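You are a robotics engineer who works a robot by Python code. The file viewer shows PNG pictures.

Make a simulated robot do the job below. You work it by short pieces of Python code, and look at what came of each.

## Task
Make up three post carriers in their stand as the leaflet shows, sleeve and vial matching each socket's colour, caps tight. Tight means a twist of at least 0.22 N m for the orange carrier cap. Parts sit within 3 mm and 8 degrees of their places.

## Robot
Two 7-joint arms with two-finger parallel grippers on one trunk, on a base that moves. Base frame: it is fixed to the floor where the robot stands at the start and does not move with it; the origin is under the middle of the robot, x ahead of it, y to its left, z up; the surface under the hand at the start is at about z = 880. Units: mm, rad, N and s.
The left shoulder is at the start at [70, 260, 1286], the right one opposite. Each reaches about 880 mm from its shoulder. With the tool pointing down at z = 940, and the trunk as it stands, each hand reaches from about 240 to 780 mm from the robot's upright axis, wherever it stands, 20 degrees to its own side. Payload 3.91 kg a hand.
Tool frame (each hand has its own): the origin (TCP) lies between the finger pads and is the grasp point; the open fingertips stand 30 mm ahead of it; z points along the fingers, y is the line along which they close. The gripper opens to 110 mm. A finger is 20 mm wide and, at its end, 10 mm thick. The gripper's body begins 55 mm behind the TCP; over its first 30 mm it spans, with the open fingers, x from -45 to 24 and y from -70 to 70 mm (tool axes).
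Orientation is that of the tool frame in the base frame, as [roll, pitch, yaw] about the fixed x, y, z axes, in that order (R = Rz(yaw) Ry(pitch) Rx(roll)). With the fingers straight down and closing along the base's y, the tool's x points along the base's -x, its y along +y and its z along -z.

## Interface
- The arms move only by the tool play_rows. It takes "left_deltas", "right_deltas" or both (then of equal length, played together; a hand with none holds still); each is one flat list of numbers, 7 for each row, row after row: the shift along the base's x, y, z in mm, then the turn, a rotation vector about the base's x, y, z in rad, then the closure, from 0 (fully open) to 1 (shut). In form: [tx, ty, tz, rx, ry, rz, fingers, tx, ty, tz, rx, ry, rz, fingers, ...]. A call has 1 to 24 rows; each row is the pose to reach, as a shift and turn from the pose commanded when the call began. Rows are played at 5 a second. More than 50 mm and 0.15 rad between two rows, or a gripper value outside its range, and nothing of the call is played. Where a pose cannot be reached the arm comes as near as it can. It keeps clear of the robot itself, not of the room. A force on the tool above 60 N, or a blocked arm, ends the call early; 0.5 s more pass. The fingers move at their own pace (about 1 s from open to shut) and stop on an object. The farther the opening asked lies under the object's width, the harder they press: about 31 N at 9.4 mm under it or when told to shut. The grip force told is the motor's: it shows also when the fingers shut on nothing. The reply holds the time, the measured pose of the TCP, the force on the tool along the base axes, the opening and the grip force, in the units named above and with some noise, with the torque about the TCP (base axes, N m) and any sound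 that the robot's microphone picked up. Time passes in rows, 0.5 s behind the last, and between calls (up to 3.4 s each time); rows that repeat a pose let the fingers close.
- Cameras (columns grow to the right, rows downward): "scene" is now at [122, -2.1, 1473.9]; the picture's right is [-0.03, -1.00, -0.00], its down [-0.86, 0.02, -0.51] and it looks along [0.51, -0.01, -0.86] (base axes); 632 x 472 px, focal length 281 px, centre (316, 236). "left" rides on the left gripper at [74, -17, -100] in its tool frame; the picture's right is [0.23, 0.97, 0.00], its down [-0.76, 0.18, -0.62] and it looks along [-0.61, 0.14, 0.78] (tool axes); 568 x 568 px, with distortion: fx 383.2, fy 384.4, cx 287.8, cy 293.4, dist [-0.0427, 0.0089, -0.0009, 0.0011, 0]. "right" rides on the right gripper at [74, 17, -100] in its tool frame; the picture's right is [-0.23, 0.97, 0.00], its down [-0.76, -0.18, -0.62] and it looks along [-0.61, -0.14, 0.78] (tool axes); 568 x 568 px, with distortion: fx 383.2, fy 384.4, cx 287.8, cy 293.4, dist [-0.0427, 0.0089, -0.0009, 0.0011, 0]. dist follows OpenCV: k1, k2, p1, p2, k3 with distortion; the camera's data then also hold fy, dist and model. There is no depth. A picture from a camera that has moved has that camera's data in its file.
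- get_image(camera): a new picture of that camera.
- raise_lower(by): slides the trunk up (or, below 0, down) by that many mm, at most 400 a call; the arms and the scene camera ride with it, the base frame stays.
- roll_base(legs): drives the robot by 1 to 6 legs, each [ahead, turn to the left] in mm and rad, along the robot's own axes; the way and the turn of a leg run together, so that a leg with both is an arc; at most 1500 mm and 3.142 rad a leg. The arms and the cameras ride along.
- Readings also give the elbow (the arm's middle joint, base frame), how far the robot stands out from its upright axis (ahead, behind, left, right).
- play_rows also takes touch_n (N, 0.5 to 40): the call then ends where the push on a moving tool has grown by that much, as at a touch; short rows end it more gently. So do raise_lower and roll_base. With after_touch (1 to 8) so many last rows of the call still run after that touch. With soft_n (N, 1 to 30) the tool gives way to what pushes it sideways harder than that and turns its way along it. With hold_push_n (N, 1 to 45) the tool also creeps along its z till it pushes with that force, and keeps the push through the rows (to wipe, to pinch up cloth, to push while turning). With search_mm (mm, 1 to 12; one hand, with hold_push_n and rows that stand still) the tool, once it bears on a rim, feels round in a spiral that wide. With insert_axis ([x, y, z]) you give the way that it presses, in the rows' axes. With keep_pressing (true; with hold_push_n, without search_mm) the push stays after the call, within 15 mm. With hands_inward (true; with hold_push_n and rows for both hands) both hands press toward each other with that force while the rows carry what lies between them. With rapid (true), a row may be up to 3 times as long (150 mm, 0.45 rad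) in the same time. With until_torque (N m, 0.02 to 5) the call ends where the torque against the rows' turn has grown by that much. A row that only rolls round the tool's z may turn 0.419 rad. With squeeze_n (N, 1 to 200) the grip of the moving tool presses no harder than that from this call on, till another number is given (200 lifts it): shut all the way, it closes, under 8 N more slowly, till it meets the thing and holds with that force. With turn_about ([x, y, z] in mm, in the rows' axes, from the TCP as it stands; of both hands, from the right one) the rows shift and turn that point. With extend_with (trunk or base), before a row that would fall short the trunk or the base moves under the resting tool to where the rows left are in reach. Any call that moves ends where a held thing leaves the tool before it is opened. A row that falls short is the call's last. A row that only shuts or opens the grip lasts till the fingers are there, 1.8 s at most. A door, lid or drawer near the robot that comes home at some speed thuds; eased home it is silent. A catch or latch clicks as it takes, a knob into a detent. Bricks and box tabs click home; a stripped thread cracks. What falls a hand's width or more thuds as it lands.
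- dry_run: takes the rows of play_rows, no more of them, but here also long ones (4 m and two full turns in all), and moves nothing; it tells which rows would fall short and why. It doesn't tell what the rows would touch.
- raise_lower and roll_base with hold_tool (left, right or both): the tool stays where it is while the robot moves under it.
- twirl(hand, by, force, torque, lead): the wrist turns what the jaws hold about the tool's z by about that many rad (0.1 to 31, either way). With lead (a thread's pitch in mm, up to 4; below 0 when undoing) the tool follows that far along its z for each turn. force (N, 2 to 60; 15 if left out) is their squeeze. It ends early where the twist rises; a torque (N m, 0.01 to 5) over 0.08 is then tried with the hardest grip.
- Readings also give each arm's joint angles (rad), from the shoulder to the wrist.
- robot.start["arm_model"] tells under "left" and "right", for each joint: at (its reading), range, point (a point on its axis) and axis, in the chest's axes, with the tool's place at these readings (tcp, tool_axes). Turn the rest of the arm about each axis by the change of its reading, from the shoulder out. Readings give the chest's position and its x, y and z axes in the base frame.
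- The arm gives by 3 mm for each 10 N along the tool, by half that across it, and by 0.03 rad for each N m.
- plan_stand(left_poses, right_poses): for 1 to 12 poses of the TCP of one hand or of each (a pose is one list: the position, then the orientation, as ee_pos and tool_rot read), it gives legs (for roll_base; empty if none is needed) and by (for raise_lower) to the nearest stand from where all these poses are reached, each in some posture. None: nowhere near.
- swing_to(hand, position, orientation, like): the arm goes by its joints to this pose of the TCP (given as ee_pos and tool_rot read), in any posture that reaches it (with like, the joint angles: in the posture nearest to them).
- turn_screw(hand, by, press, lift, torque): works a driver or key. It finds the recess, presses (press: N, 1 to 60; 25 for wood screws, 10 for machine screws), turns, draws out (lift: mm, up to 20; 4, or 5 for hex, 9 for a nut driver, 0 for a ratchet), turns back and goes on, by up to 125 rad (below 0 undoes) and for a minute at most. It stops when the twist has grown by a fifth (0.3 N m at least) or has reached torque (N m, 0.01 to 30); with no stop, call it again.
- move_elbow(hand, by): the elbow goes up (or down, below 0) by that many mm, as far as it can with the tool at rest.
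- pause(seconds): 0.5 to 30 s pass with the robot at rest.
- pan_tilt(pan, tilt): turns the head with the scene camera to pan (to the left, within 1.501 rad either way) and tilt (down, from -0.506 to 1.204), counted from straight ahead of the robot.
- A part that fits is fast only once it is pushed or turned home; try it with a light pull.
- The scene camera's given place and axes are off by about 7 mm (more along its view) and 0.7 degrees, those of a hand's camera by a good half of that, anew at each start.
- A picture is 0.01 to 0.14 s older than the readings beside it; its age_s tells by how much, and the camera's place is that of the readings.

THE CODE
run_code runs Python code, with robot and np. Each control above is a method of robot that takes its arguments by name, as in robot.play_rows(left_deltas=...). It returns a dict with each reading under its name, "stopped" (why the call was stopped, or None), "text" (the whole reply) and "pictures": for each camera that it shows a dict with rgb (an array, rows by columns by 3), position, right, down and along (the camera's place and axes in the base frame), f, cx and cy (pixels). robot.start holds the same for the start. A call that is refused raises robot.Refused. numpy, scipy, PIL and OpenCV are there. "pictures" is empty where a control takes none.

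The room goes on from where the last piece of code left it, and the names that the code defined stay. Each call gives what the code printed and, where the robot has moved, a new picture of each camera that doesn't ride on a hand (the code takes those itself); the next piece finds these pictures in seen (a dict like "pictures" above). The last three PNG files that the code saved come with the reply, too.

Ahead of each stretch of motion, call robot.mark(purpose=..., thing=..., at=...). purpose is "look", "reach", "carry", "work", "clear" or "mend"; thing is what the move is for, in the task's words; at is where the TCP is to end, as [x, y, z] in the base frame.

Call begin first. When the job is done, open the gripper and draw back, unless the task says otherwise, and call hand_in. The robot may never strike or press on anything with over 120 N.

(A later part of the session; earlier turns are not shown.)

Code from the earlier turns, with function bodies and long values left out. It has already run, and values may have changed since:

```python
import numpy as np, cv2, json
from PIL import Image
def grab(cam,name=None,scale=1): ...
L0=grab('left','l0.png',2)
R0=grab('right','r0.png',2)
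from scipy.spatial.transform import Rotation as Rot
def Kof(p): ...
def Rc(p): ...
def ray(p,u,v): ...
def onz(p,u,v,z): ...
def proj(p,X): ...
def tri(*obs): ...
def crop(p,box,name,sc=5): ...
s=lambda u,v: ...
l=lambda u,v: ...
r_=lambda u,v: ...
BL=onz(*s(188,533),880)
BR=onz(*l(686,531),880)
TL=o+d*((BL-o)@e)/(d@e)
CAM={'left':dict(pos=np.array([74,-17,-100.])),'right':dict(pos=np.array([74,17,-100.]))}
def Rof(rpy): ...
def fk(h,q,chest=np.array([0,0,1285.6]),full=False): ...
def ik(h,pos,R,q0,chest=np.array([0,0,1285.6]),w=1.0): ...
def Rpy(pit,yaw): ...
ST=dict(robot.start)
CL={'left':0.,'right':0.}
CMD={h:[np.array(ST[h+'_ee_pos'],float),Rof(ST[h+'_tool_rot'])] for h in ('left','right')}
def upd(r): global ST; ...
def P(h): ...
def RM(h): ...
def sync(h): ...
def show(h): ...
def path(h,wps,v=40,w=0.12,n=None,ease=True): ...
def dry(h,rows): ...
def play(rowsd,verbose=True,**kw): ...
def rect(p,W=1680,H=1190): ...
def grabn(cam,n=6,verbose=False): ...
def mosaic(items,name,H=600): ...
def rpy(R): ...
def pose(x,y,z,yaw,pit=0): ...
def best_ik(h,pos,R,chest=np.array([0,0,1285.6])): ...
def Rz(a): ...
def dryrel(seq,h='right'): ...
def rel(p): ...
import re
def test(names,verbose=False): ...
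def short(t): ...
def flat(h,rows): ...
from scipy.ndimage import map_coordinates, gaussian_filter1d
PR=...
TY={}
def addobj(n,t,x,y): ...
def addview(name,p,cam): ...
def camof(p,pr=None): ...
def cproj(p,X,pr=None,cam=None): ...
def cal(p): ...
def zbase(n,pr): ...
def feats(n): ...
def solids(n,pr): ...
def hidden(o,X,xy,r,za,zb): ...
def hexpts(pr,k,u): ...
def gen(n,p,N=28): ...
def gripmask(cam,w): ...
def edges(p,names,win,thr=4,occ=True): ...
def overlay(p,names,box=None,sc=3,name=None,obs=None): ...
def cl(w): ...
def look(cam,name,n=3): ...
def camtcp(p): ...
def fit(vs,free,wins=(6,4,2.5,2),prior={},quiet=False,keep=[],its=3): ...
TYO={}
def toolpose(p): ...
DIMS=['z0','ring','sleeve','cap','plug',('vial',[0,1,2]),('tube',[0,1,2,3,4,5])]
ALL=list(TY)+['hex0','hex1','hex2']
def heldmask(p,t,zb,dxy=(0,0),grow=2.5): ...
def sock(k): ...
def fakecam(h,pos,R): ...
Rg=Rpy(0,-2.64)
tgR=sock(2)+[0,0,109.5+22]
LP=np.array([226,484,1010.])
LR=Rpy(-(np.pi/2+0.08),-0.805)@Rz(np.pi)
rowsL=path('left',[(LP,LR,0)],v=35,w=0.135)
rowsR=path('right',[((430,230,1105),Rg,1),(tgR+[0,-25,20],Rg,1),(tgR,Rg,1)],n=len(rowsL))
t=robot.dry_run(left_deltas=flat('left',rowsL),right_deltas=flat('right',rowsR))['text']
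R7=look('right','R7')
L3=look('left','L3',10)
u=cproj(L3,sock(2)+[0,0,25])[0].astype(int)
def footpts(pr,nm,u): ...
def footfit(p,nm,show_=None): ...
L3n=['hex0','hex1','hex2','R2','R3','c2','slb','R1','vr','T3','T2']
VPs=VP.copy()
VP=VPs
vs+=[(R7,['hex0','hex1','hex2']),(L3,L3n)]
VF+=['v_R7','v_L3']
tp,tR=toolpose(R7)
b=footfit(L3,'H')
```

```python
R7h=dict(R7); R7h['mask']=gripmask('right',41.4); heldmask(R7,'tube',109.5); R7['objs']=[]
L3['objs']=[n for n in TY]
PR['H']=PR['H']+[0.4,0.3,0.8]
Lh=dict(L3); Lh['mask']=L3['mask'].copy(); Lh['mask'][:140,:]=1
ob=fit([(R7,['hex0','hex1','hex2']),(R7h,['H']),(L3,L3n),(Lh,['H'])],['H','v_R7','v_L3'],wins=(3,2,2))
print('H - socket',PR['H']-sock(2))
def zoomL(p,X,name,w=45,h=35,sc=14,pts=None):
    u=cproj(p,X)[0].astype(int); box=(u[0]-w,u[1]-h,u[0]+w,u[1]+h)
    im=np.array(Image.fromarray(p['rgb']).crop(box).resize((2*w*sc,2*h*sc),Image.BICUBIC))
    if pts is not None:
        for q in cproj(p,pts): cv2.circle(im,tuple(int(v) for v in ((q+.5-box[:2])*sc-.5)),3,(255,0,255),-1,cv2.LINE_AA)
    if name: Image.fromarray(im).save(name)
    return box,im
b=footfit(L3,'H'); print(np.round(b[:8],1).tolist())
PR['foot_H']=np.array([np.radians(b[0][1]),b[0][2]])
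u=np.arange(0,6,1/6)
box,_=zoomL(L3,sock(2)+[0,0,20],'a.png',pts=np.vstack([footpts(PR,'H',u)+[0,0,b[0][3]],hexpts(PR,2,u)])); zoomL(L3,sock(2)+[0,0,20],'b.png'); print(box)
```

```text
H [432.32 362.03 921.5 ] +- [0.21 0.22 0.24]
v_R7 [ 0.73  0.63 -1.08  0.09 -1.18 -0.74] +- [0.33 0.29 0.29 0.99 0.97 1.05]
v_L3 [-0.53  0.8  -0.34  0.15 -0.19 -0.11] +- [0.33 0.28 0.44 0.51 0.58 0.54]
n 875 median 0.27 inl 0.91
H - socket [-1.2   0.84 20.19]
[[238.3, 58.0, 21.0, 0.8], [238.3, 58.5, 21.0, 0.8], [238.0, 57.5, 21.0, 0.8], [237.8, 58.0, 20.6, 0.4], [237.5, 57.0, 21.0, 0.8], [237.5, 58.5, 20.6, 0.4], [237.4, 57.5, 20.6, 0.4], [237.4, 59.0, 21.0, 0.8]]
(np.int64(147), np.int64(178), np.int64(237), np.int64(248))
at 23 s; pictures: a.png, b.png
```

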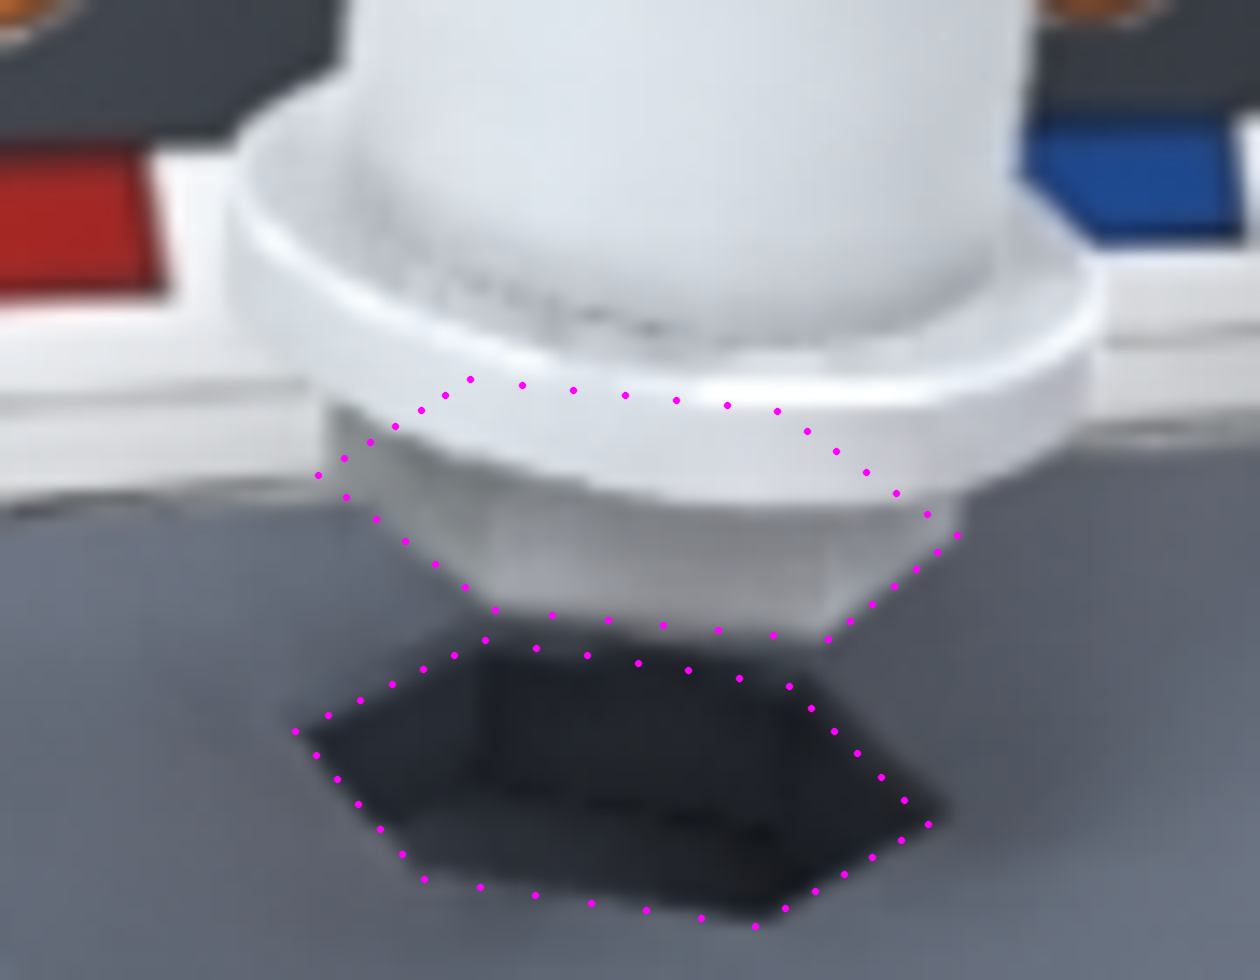

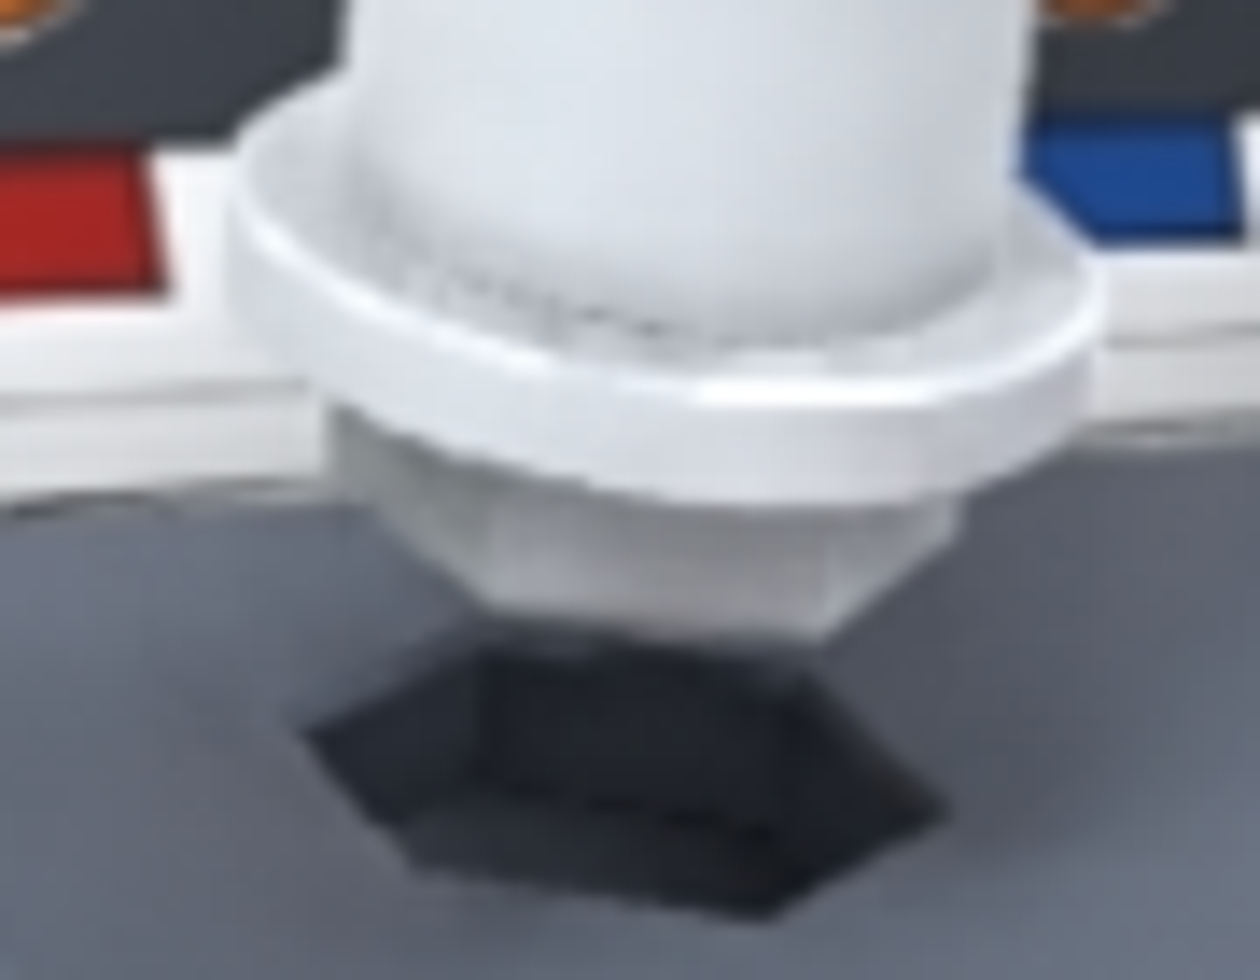

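```python
p0,Rg=CMD['right']; Rn=Rz(np.radians(-8.6))@Rg; d=np.array([1.0,-1.1,0])
rows=[(p0+d*f+[0,0,z],Rz(np.radians(-8.6)*f)@Rg,1) for f,z in ((.4,-4),(.8,-9),(1,-13),(1,-17),(1,-20),(1,-23),(1,-26),(1,-29),(1,-32),(1,-34),(1,-36),(1,-38))]
r=play({'right':rows},touch_n=5)
L4=look('left','L4',4); L4['position']=L3['position']; 
for k in ('right','down','along','R0'): L4[k]=L3[k]
PR['v_L4']=PR['v_L3'].copy()
zoomL(L4,sock(2)+[0,0,20],'b.png',w=70,h=50,sc=9)
```

```text
clock: 25.5
left_ee_pos: [226.5, 485.7, 1011.1]
left_tool_rot: [-0.022, -1.491, 2.357]
left_contact_force: [0.0, -0.7, -0.1]
left_wrist_torque: [0.0, -0.01, -0.01]
left_width: 110.1
left_gripper_force: 0.1
left_joint angles: [0.702, 0.833, -1.595, 1.216, 0.377, 1.154, -2.117]
left_elbow: [-118.9, 564.4, 1203.7]
right_ee_pos: [435.5, 361.8, 999.4]
right_tool_rot: [3.138, -0.006, 0.353]
right_contact_force: [0.8, 0.6, -2.0]
right_wrist_torque: [0.06, -0.15, -0.01]
right_width: 41.4
right_gripper_force: 25.3
right_joint angles: [1.471, -0.232, -2.145, 0.93, -1.061, 0.23, -0.014]
right_elbow: [427.6, 142.6, 1364.9]
right joints allow a turn about the tool's z of: [3.491, -3.316]
trunk travel left (down, up): [-930.0, 10.0]
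robot x, y, heading: [0.2, -3.5, 0.655]
stands out: [656.0, 284.0, 586.0, 328.0]
chest position: [0.6, 1.1, 1420.5]
chest axes: [[0.7922, 0.6102, -0.0007], [-0.6102, 0.7922, -0.0003], [0.0004, 0.0006, 1.0]]
head pan, tilt: [-0.028, 1.031]
stopped in row 11 (right hand): the force on the tool changed by as much as was asked; the commanded pose now lies on the row's line, as far along as the tool got
right pos [435.5 361.8 999.4] cmd [435.5 361.8 999.4] yaw -2.789 z [0.007, -0.001, -1.0] F [0.8, 0.6, -2.0] T [0.06, -0.15, -0.01] w 41.4 gf 25.3 q [1.47, -0.23, -2.14, 0.93, -1.06, 0.23, -0.01] stopped stopped in row 11 (right hand): the force on the tool changed by as much as was asked; the commanded pose now lies on the row's line, as far along as the tool got
at 26 s; pictures: scene, b.png
```

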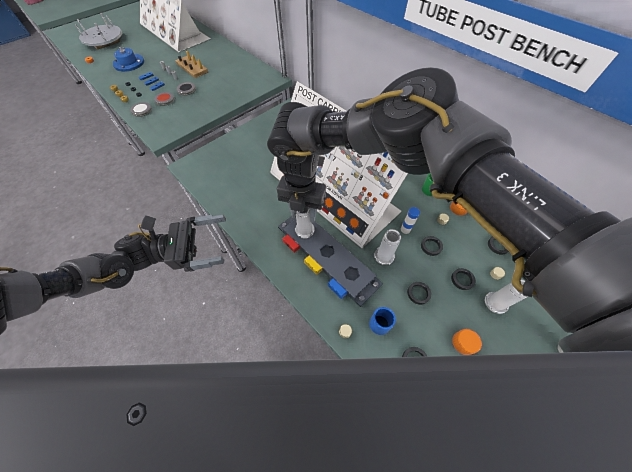

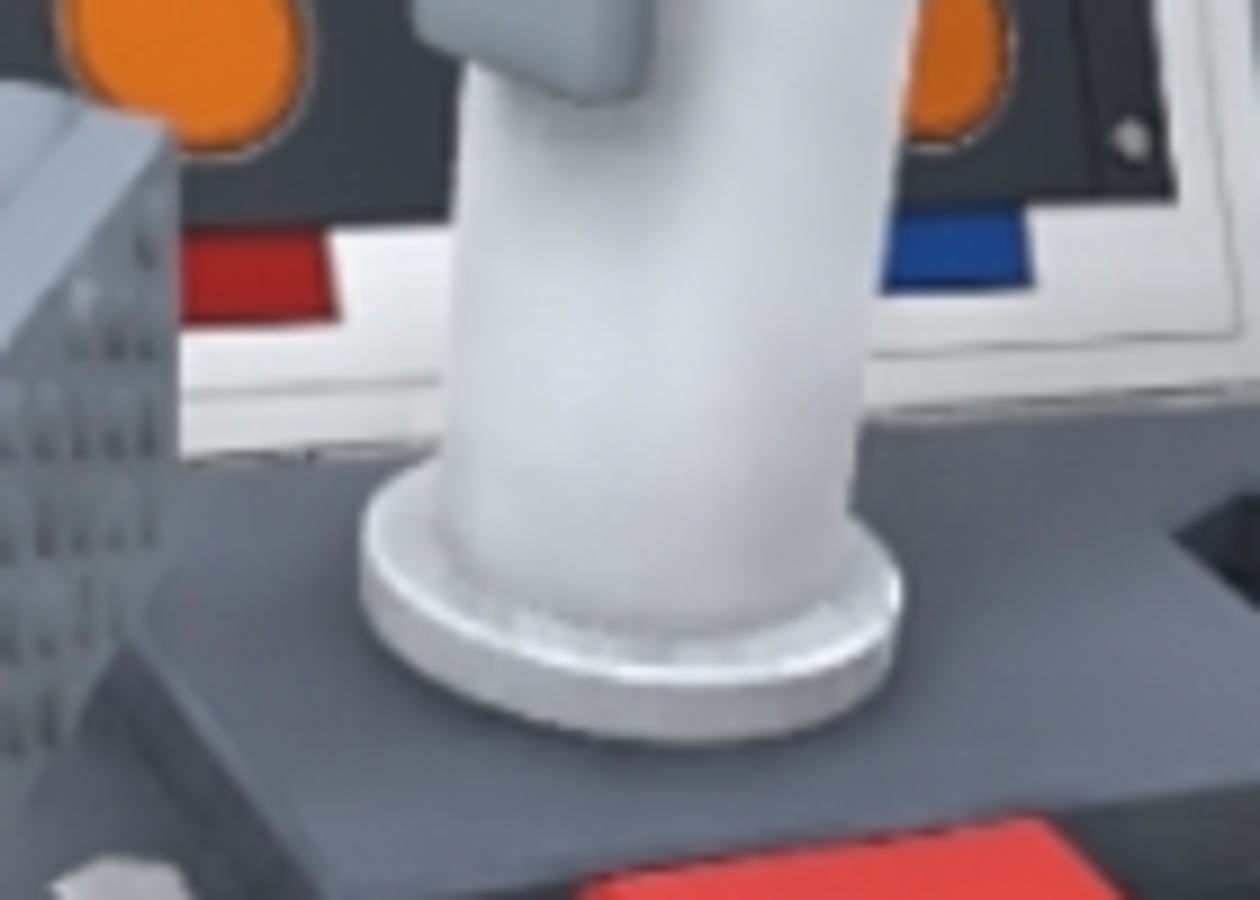

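```python
def lookL(name,n=4):
    p=look('left',name,n)
    for k in ('position','right','down','along','R0'): p[k]=L3[k]
    PR['v_'+name]=PR['v_L3'].copy(); return p
R8=look('right','R8'); R8h=dict(R8); R8h['mask']=R8['mask'].copy(); heldmask(R8,'tube',109.5); R8['objs']=[];R8h['objs']=[]
PR['H']=np.r_[sock(2)[:2],891]; Lh=dict(L4); Lh['mask']=L3['mask'].copy(); Lh['mask'][:160,:]=1
fit([(R8,['hex0','hex1'])],['v_R8'],wins=(5,3,2))
ob=fit([(R8,['hex0','hex1']),(R8h,['H']),(L4,L3n[:2]+L3n[3:]),(Lh,['H'])],['H','v_R8','v_L4'],wins=(3,2,2))
print(PR['H']-sock(2),toolpose(R8)[0])
ph=np.linspace(0,2*np.pi,40); circ=lambda c,r,z:np.c_[c[0]+r*np.cos(ph),c[1]+r*np.sin(ph),np.full(len(ph),z)]
zoomL(L4,sock(2)+[0,0,10],'b.png',w=50,h=35,sc=13,pts=np.vstack([circ(sock(2),28,901.3),circ(sock(2),28,907.3)]))
overlay(R8,['H','hex0','hex1'],None,2.6,'a.png')
```

```text
v_R8 [ 0.98  0.92 -0.12 -0.34  0.1   0.56] +- [0.37 0.34 0.59 1.24 1.21 1.2 ]
n 44 median 0.18 inl 0.98
H [432.96 361.2  890.57] +- [0.2  0.21 0.25]
v_R8 [ 1.09  0.78 -0.24 -1.19 -0.41  0.14] +- [0.3  0.28 0.32 1.07 1.04 1.1 ]
v_L4 [-0.96  0.83 -0.59 -0.25 -0.99  0.07] +- [0.35 0.3  0.46 0.53 0.59 0.57]
n 836 median 0.29 inl 0.9
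[ -0.56   0.01 -10.74] [432.72 361.67 998.6 ]
at 26 s; pictures: b.png, a.png
```

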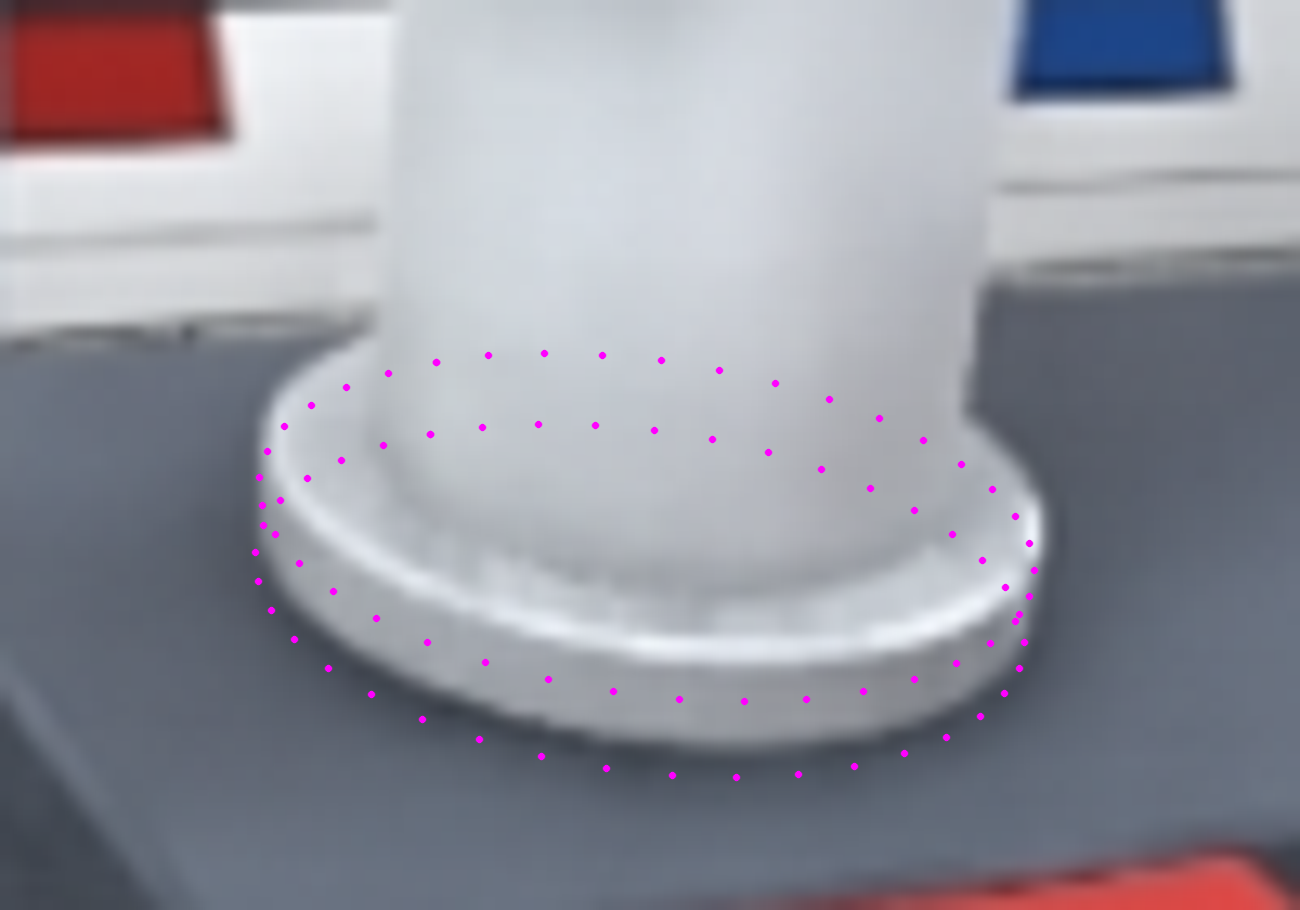

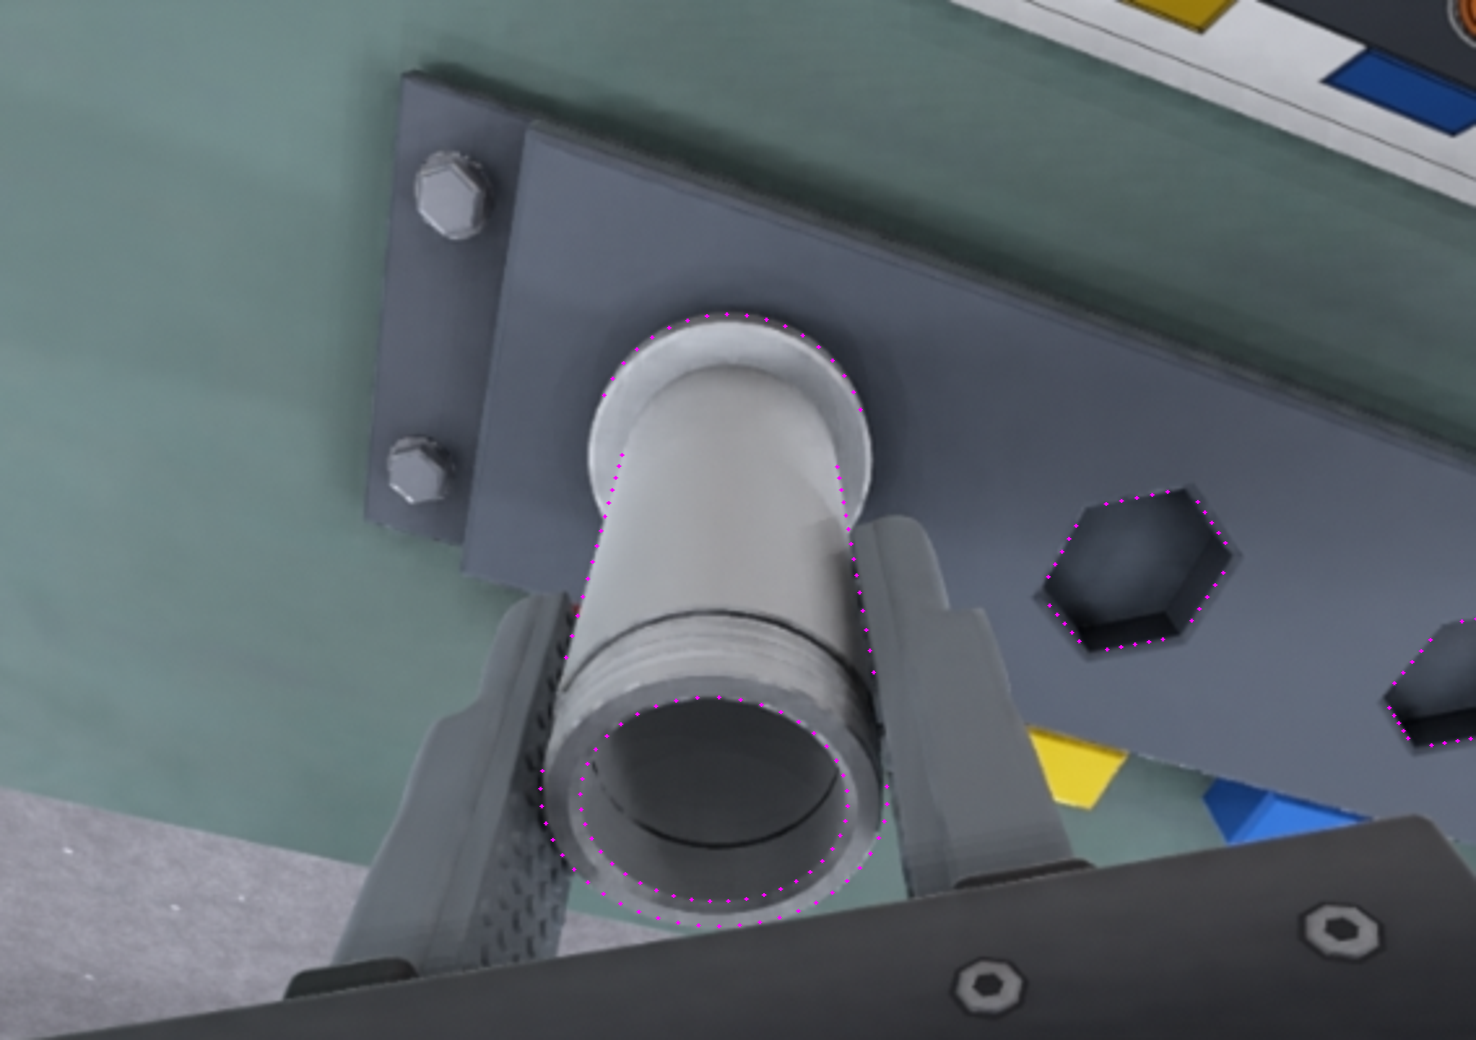

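```python
robot.mark(purpose='work',thing='press first carrier tube home',at=[433,361,997])
p0,Rg=CMD['right']
r=play({'right':[(p0,Rg,1)]*4},hold_push_n=12); print(r['text'])
L5=lookL('L5')
zoomL(L5,sock(2)+[0,0,10],'b.png',w=50,h=35,sc=13,pts=np.vstack([circ(sock(2),28,901.3),circ(sock(2),28,907.3)]))
```

```text
right pos [435.8 361.7 999.2] cmd [435.8 361.7 999.2] yaw -2.790 z [0.004, -0.0, -1.0] F [2.0, 0.8, 11.3] T [0.01, 0.02, 0.04] w 41.4 gf 25.2 q [1.47, -0.24, -2.15, 0.92, -1.06, 0.24, -0.02] stopped None
clock: 26.5
left_ee_pos: [226.4, 484.0, 1010.6]
left_tool_rot: [-0.039, -1.492, 2.371]
left_contact_force: [-0.1, 0.1, -0.3]
left_mean force: [-0.15, 0.21, -0.09]
left_wrist_torque: [-0.03, 0.05, -0.01]
left_width: 110.1
left_gripper_force: 0.0
left_joint angles: [0.7, 0.833, -1.595, 1.215, 0.377, 1.155, -2.117]
left_elbow: [-118.9, 564.4, 1203.7]
right_ee_pos: [435.8, 361.7, 999.2]
right_tool_rot: [3.14, -0.004, 0.352]
right_contact_force: [2.0, 0.8, 11.3]
right_mean force: [1.96, 0.12, 9.8]
right_wrist_torque: [0.01, 0.02, 0.04]
right_width: 41.4
right_gripper_force: 25.2
right_joint angles: [1.468, -0.236, -2.147, 0.918, -1.059, 0.237, -0.019]
right_elbow: [427.7, 145.1, 1366.0]
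right joints allow a turn about the tool's z of: [3.491, -3.316]
trunk travel left (down, up): [-930.0, 10.0]
robot x, y, heading: [0.2, -3.5, 0.655]
stands out: [656.0, 284.0, 585.0, 329.0]
chest position: [-0.4, -0.7, 1418.9]
chest axes: [[0.7923, 0.6102, 0.0006], [-0.6102, 0.7923, 0.0], [-0.0004, -0.0004, 1.0]]
head pan, tilt: [-0.028, 1.031]
at 27 s; pictures: scene, b.png
```

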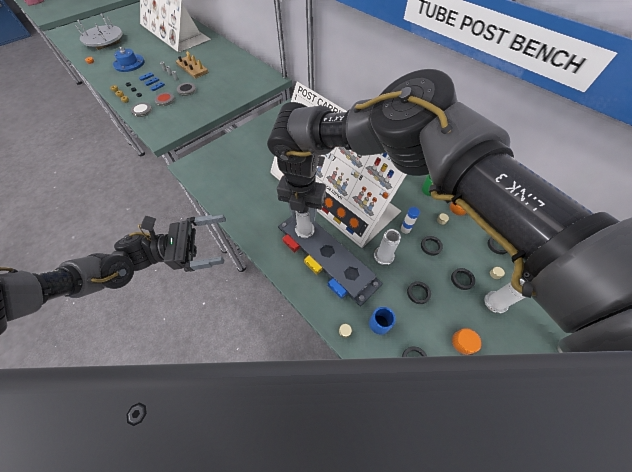

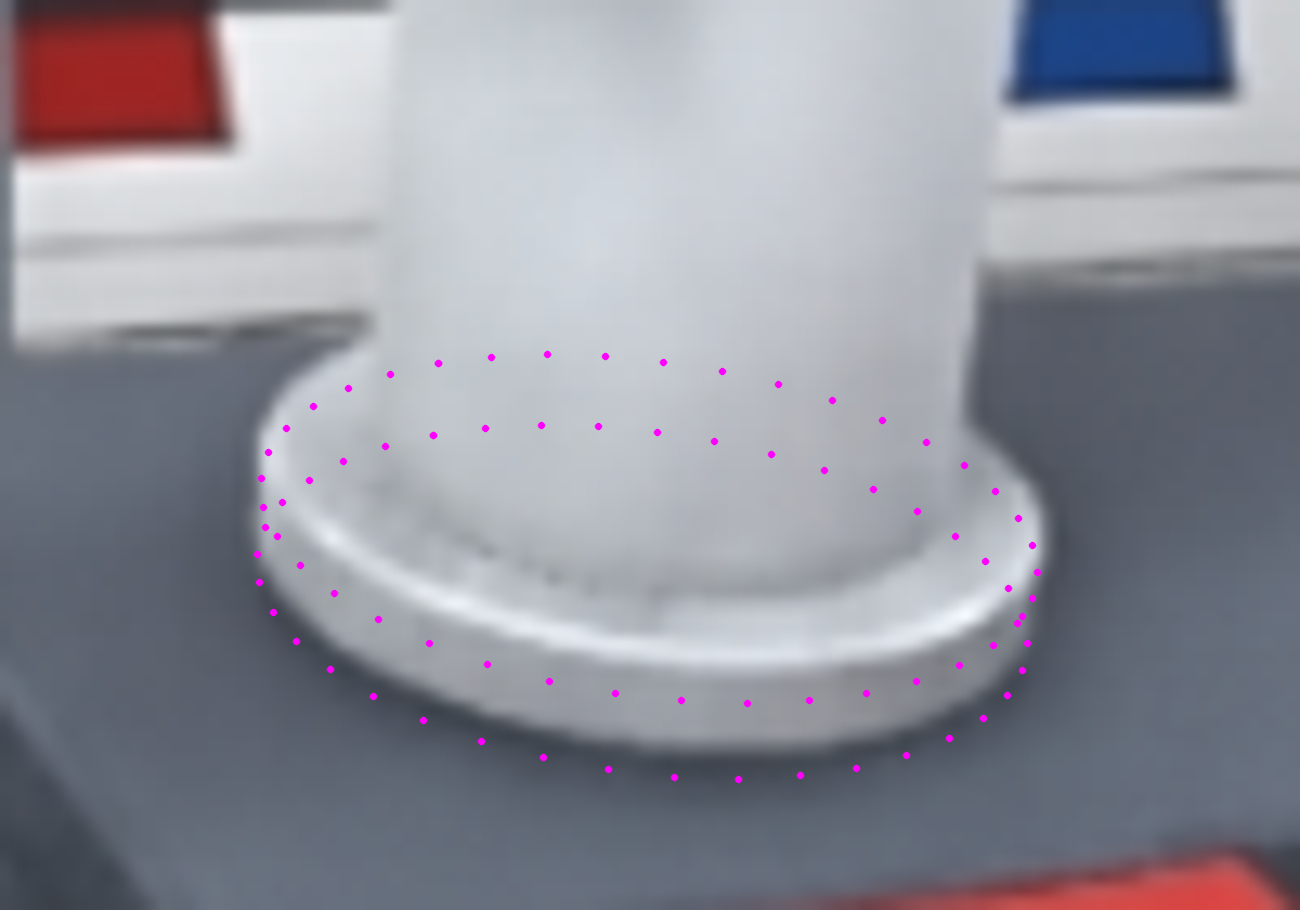

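```python
u=np.arange(0,6,1/5)
def hx(k,z,Rr=None):
    pr=dict(PR); v=PR['stand'].copy(); v[2]=z
    if Rr: v[5]=Rr
    pr['stand']=v; return hexpts(pr,k,u)
zoomL(R8,sock(1),'a.png',w=50,h=42,sc=12,pts=np.vstack([hx(1,890.5),hx(1,902.5,23)]))
zoomL(L3,sock(2),'b.png',w=35,h=22,sc=18,pts=np.vstack([hx(2,890.5),hx(2,902.5,23)]))
```

```text
at 27 s; pictures: a.png, b.png
```

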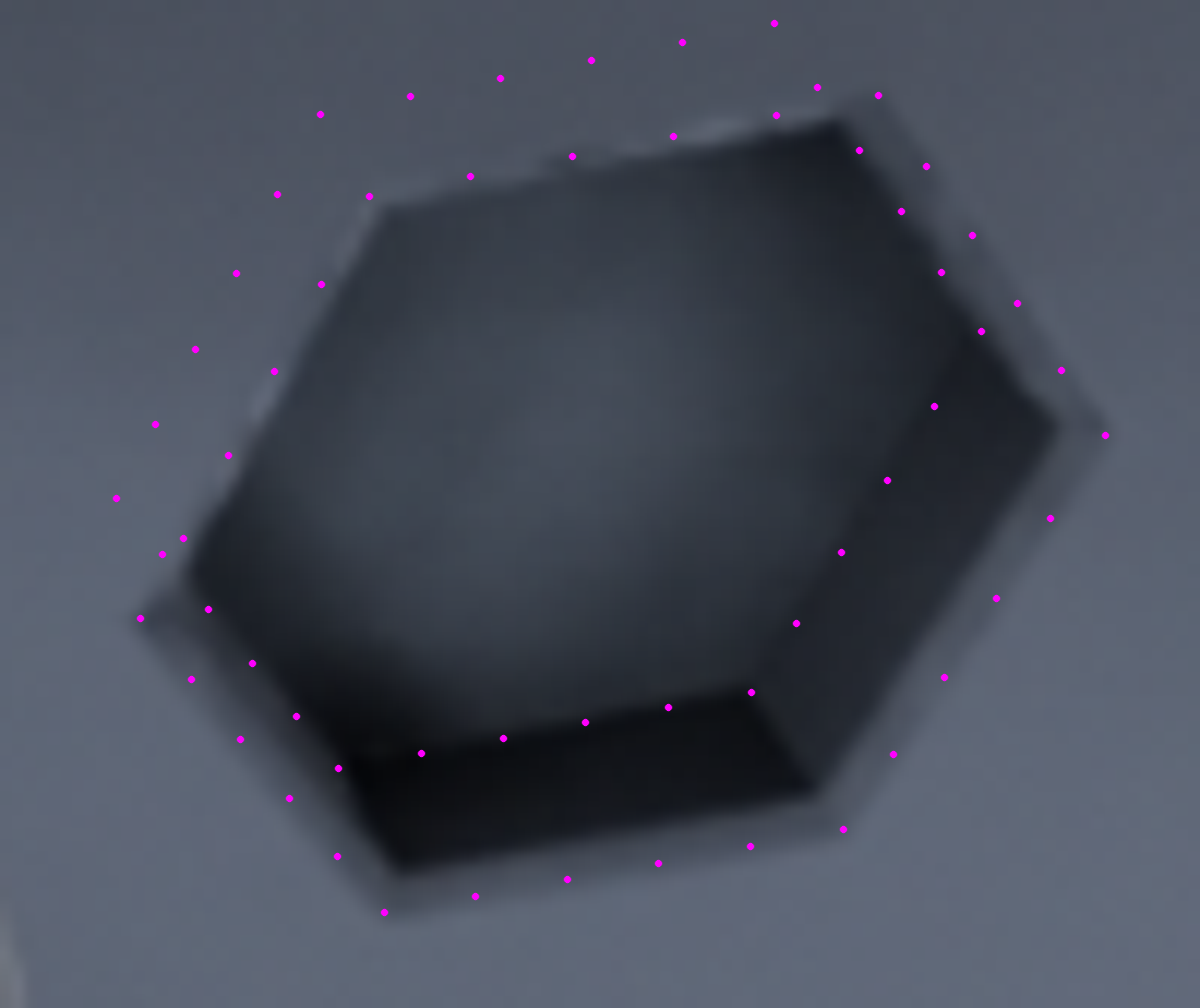

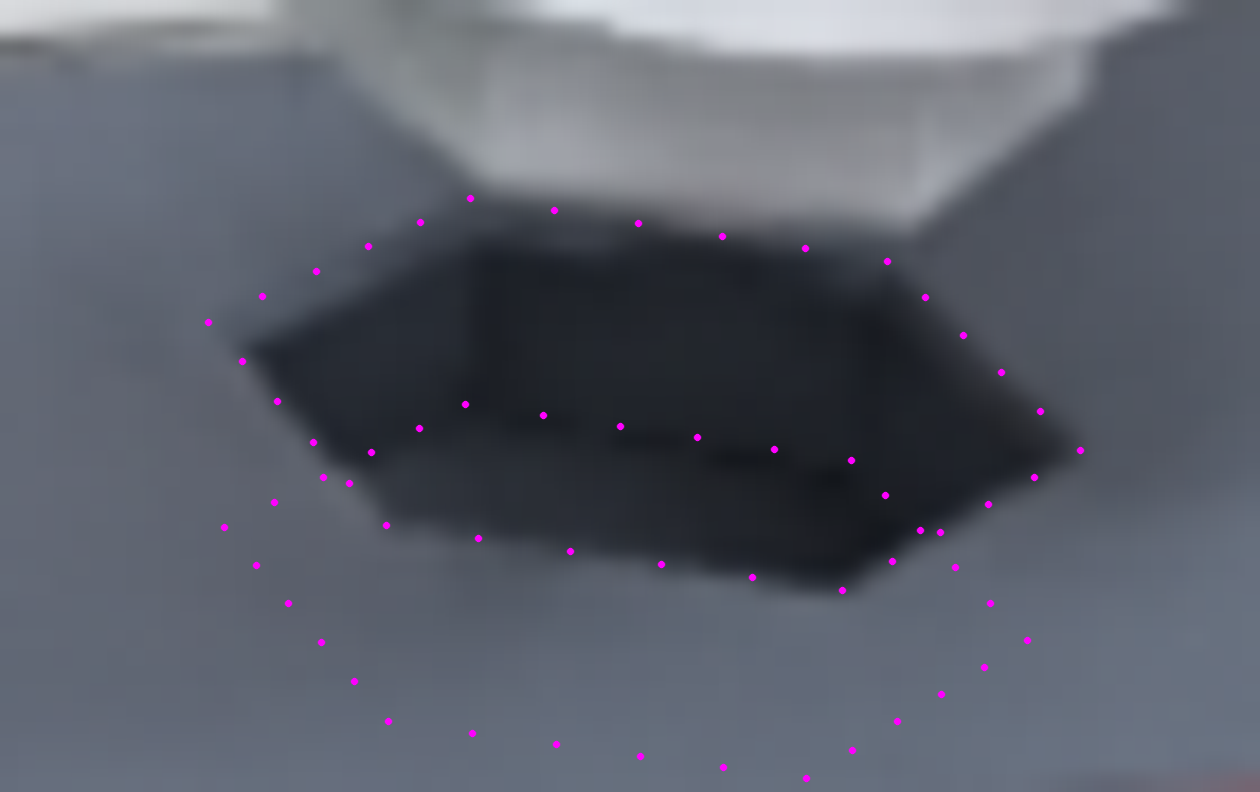

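```python
CMD['right']=[np.array([434.35,361.72,998.]),Rz(np.radians(-8.6))@Rpy(0,-2.64)]
def play(rowsd,verbose=True,**kw):
    n=max(len(r) for r in rowsd.values())
    rowsd={h:list(r)+[r[-1]]*(n-len(r)) for h,r in rowsd.items()}
    for i in range(0,n,24):
        ch={h:r[i:i+24] for h,r in rowsd.items()}
        r=upd(robot.play_rows(**{h+'_deltas':flat(h,c) for h,c in ch.items()},**kw))
        for h,c in ch.items():
            CL[h]=c[-1][2]
            if r['stopped']:
                pts=[(CMD[h][0],CMD[h][1],0)]+c; best=None
                for a,b in zip(pts,pts[1:]):
                    rv=Rot.from_matrix(b[1]@a[1].T).as_rotvec()
                    for f in np.linspace(0,1,21):
                        p_=a[0]+f*(b[0]-a[0]); R_=Rot.from_rotvec(rv*f).as_matrix()@a[1]
                        e=np.linalg.norm(p_-P(h))+100*Rot.from_matrix(R_@RM(h).T).magnitude()
                        if best is None or e<best[0]: best=(e,p_,R_)
                CMD[h]=[best[1].copy(),best[2]]
            else: CMD[h]=[c[-1][0].copy(),c[-1][1].copy()]
            if 'hold_push_n' in kw: CMD[h][0][2]=P(h)[2]
        extra=[l_ for l_ in r['text'].split('\n') if not re.match(r'(clock|left_|right_|left joints|right joints|trunk travel|robot x|stands out|chest|head pan)',l_)]
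        if extra: print('>>',' | '.join(extra))
        if r['stopped'] or 'short' in r['text']: break
    if verbose:
        for h in rowsd: show(h)
    return r
def show(h):
    R=RM(h); yaw=np.arctan2(-R[1,0],-R[0,0])
    print(h,'pos',P(h),'cmd',CMD[h][0],'yaw %.3f'%yaw,'z',np.round(R[:2,2],3).tolist(),'F',ST[h+'_contact_force'],'T',ST[h+'_wrist_torque'],'w',ST[h+'_width'],'gf',ST[h+'_gripper_force'],'q',np.round(ST[h+'_joint angles'],2).tolist())
def boxpts(x,y,z,st_=8):
    g=[np.linspace(a,b,max(2,int((b-a)/st_)+1)) for a,b in (x,y,z)]; M=np.stack(np.meshgrid(*g,indexing='ij'),-1).reshape(-1,3)
    on=((M==[x[0],y[0],z[0]])|(M==[x[1],y[1],z[1]])).any(1); return M[on]
BODY=np.vstack([boxpts((-45,24),(-70,70),(-85,-55)),boxpts((-45,45),(-75,75),(-130,-85),12),boxpts((55,105),(-8,42),(-132,-84))]+[np.c_[68*np.cos(ph),68*np.sin(ph),np.full(40,z)] for z in (-150,-190,-230,-270)])
def handpts(w,held=None):
    out=[BODY]
    for sg in (-1,1):
        out+=[boxpts((-10,10),(w/2,w/2+10),(8,30),5)*[1,sg,1],boxpts((-11,11),(w/2,w/2+18),(-55,8),6)*[1,sg,1]]
    if held:
        TY['_']=held['t']; so=solids('_',PR); TY.pop('_')
        for r,za,zb in so: out+=[np.c_[r*np.cos(ph),r*np.sin(ph),np.full(40,held['zb']-z)] for z in np.linspace(za,zb,5)]
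    return np.vstack(out)
eL=(BL-BR)/np.linalg.norm(BL-BR); uL=(TL-BL)/np.linalg.norm(TL-BL); nL=np.cross(uL,eL)
def clear(rows,held=None,skip=(),w=None):
    worst={}
    pts=[(CMD['right'][0],CMD['right'][1],CL['right'])]+list(rows)
    for i,(a,b) in enumerate(zip(pts,pts[1:])):
        for f in (.5,1):
            p=a[0]+f*(b[0]-a[0]); R=Rot.from_rotvec(Rot.from_matrix(b[1]@a[1].T).as_rotvec()*f).as_matrix()@a[1]
            ww=w or (ST['right_width'] if held else 110*(1-b[2])); X=p+handpts(ww,held)@R.T; ds={}
            Y=X-BR; aa=np.clip(Y@eL,-3,425); bb=np.clip(Y@uL,0,302); ds['leaflet']=np.linalg.norm(Y-aa[:,None]*eL-bb[:,None]*uL,axis=1).min()
            ds['wall']=((np.array([932,279])-X[:,:2])@np.array([.985,-.175])).min()
            ds['table']=X[:,2].min()-880
            for n in TY:
                if n in skip or n=='H' or np.linalg.norm(PR[n][:2]-p[:2])>220: continue
                d=[np.hypot(np.maximum(np.linalg.norm(X[:,:2]-PR[n][:2],axis=1)-r,0),np.maximum(X[:,2]-zbase(n,PR)-zb,0)).min() for r,za,zb in solids(n,PR)]; ds[n]=min(d)
            for k,v in ds.items():
                if k not in worst or v<worst[k][0]: worst[k]=(round(float(v),1),i)
    return {k:v for k,v in sorted(worst.items(),key=lambda kv:kv[1]) if v[0]<25}
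TY.pop('H',None); addobj('Tr','tube',0,0); PR['Tr']=np.r_[sock(2)[:2],890.3]
for nm in ('T3','T2'):
    b=footfit(L3,nm); print(nm,np.round(b[:6],1).tolist()); PR['foot_'+nm]=np.array([np.radians(b[0][1]),b[0][2]])
ims=[zoomL(L3,np.r_[PR[nm],890],None,w=25,h=18,sc=16,pts=footpts(PR,nm,np.arange(0,6,1/3)))[1] for nm in ('T3','T2')]
Image.fromarray(np.hstack(ims)).save('a.png')
```

```text
T3 [[74.6, 18.0, 21.0, 1.2], [74.5, 18.5, 21.0, 1.2], [74.5, 19.0, 21.0, 1.2], [74.4, 17.5, 21.0, 1.2], [74.3, 19.5, 21.0, 1.2], [74.3, 17.0, 21.0, 1.2]]
T2 [[32.4, 18.5, 21.0, 1.2], [32.3, 18.0, 21.0, 1.2], [32.3, 19.0, 21.0, 1.2], [32.3, 19.5, 21.0, 1.2], [32.2, 17.5, 21.0, 1.2], [32.2, 17.0, 21.0, 1.2]]
at 27 s; pictures: a.png
```

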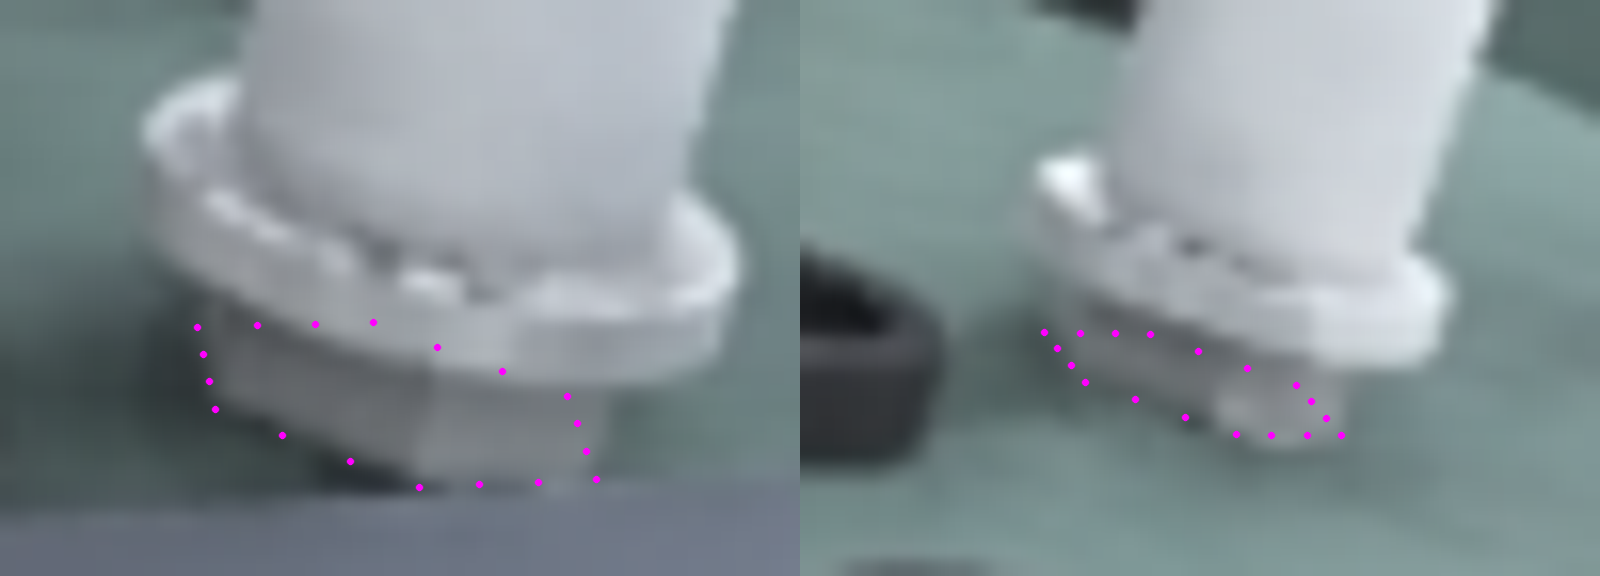

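```python
def route(wps,v=36,w=0.125,rad=30,n=None,h='right'):
    """rounded path through waypoints (pos, yaw or R, closure)"""
    W=[(CMD[h][0],CMD[h][1],CL[h])]+[(np.array(p,float),Rpy(0,y) if np.isscalar(y) else y,c) for p,y,c in wps]
    def mix(a,b,f): return (a[0]+f*(b[0]-a[0]),Rot.from_rotvec(Rot.from_matrix(b[1]@a[1].T).as_rotvec()*f).as_matrix()@a[1],a[2]+f*(b[2]-a[2]))
    out=[]
    for a,b,c in zip(W,W[1:],W[2:]):
        la=np.linalg.norm(b[0]-a[0]); lc=np.linalg.norm(c[0]-b[0]); r=min(rad,la/2,lc/2)
        if r<1: out.append(b); continue
        A=mix(b,a,r/la); C=mix(b,c,r/lc)
        out+=[mix(mix(A,b,f),mix(b,C,f),f) for f in np.linspace(0,1,5)]
    out.append(W[-1]); return path(h,out,v=v,w=w,n=n)
def go(rows,held=None,skip=(),minclear=4,**kw):
    c=clear(rows,held,skip); t=dry('right',rows); print(len(rows),'rows; clear',c,'|',t)
    assert 'short' not in t, 'reach'
    assert all(v[0]>=minclear for v in c.values()), 'clearance'
    return play({'right':rows},**kw)
VN=[10]
def lookR(held=None,n=3):
    VN[0]+=1; p=look('right','R%d'%VN[0],n); p['mask0']=p['mask'].copy()
    if held: heldmask(p,held['t'],held['zb'])
    return p
def inview(p,names=None):
    out=[]
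    for n in names or TY:
        u=cproj(p,np.r_[PR[n][:2],zbase(n,PR)+10])[0]
        if -60<u[0]<630 and -60<u[1]<420 and (np.r_[PR[n][:2],890]-p['position'])@p['along']>30: out.append(n)
    return out
def locate(nm,name='a.png'):
    """picture from the hover; returns shift of the commanded pose to put the TCP over nm, and the fitted TCP height"""
    p=lookR(); old_=PR[nm].copy(); others=[n for n in inview(p) if n!=nm]
    fit([(p,others+[nm])],['v_'+p['name']],wins=(8,5,3),quiet=True)
    ob=fit([(p,others+[nm])],['v_'+p['name'],(nm,[0,1])],wins=(5,3,2),prior={nm:2.},quiet=True)
    cnt=sum(o[3].sum() for o in ob if o[1]==nm); tp,tR=toolpose(p)
    res=np.concatenate([((cproj(p,o[2](PR)[o[3]])-o[4])*o[5]).sum(1) for o in ob if o[1]==nm] or [np.array([9.])])
    print(nm,PR[nm],'moved',PR[nm]-old_,'edge pts',cnt,'med',np.median(abs(res)).round(2),'| tool',tp,'cmd-tool',CMD['right'][0]-tp,'tilt',(tR[:2,2]*1000).round(1))
    if name: overlay(p,others+[nm],None,2,name)
    return p,tp,(cnt>25 and np.median(abs(res))<0.6)
p0,Rg=CMD['right']
robot.mark(purpose='clear',thing='first carrier tube',at=(p0+[0,0,60]).round().tolist())
r=play({'right':[(p0+[0,0,1],Rg,cl(64))]})
robot.mark(purpose='reach',thing='second carrier tube',at=[501,130,988])
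rows=route([(p0+[0,0,75],Rg,cl(66)),(np.r_[PR['T3']+[-25,25],1075],-3.3,cl(68)),(np.r_[PR['T3'],1042],-3.4,cl(68))],rad=22)
r=go(rows)
p,tp,ok=locate('T3')
```

```text
right pos [434.8 360.4 993.9] cmd [434.35 361.72 999.  ] yaw -2.790 z [0.006, 0.001] F [-0.5, -0.2, -0.7] T [-0.01, 0.01, 0.01] w 63.8 gf 0.1 q [1.46, -0.23, -2.15, 0.92, -1.05, 0.23, -0.02]
11 rows; clear {'Tr': (11.0, 0), 'T3': (16.0, 10)} | every row is in reach
right pos [ 501.8  131.3 1039.9] cmd [ 500.88  130.43 1042.  ] yaw 2.889 z [0.002, 0.001] F [0.1, 0.5, 0.5] T [0.02, 0.01, -0.02] w 67.6 gf 0.1 q [1.56, 0.48, -1.98, 1.85, -1.17, -0.12, 0.69]
T3 [500.98 130.76] moved [0.11 0.34] edge pts 114 med 0.17 | tool [ 500.08  131.11 1040.65] cmd-tool [ 0.8  -0.69  1.35] tilt [0.  0.2]
at 30 s; pictures: scene, a.png
```

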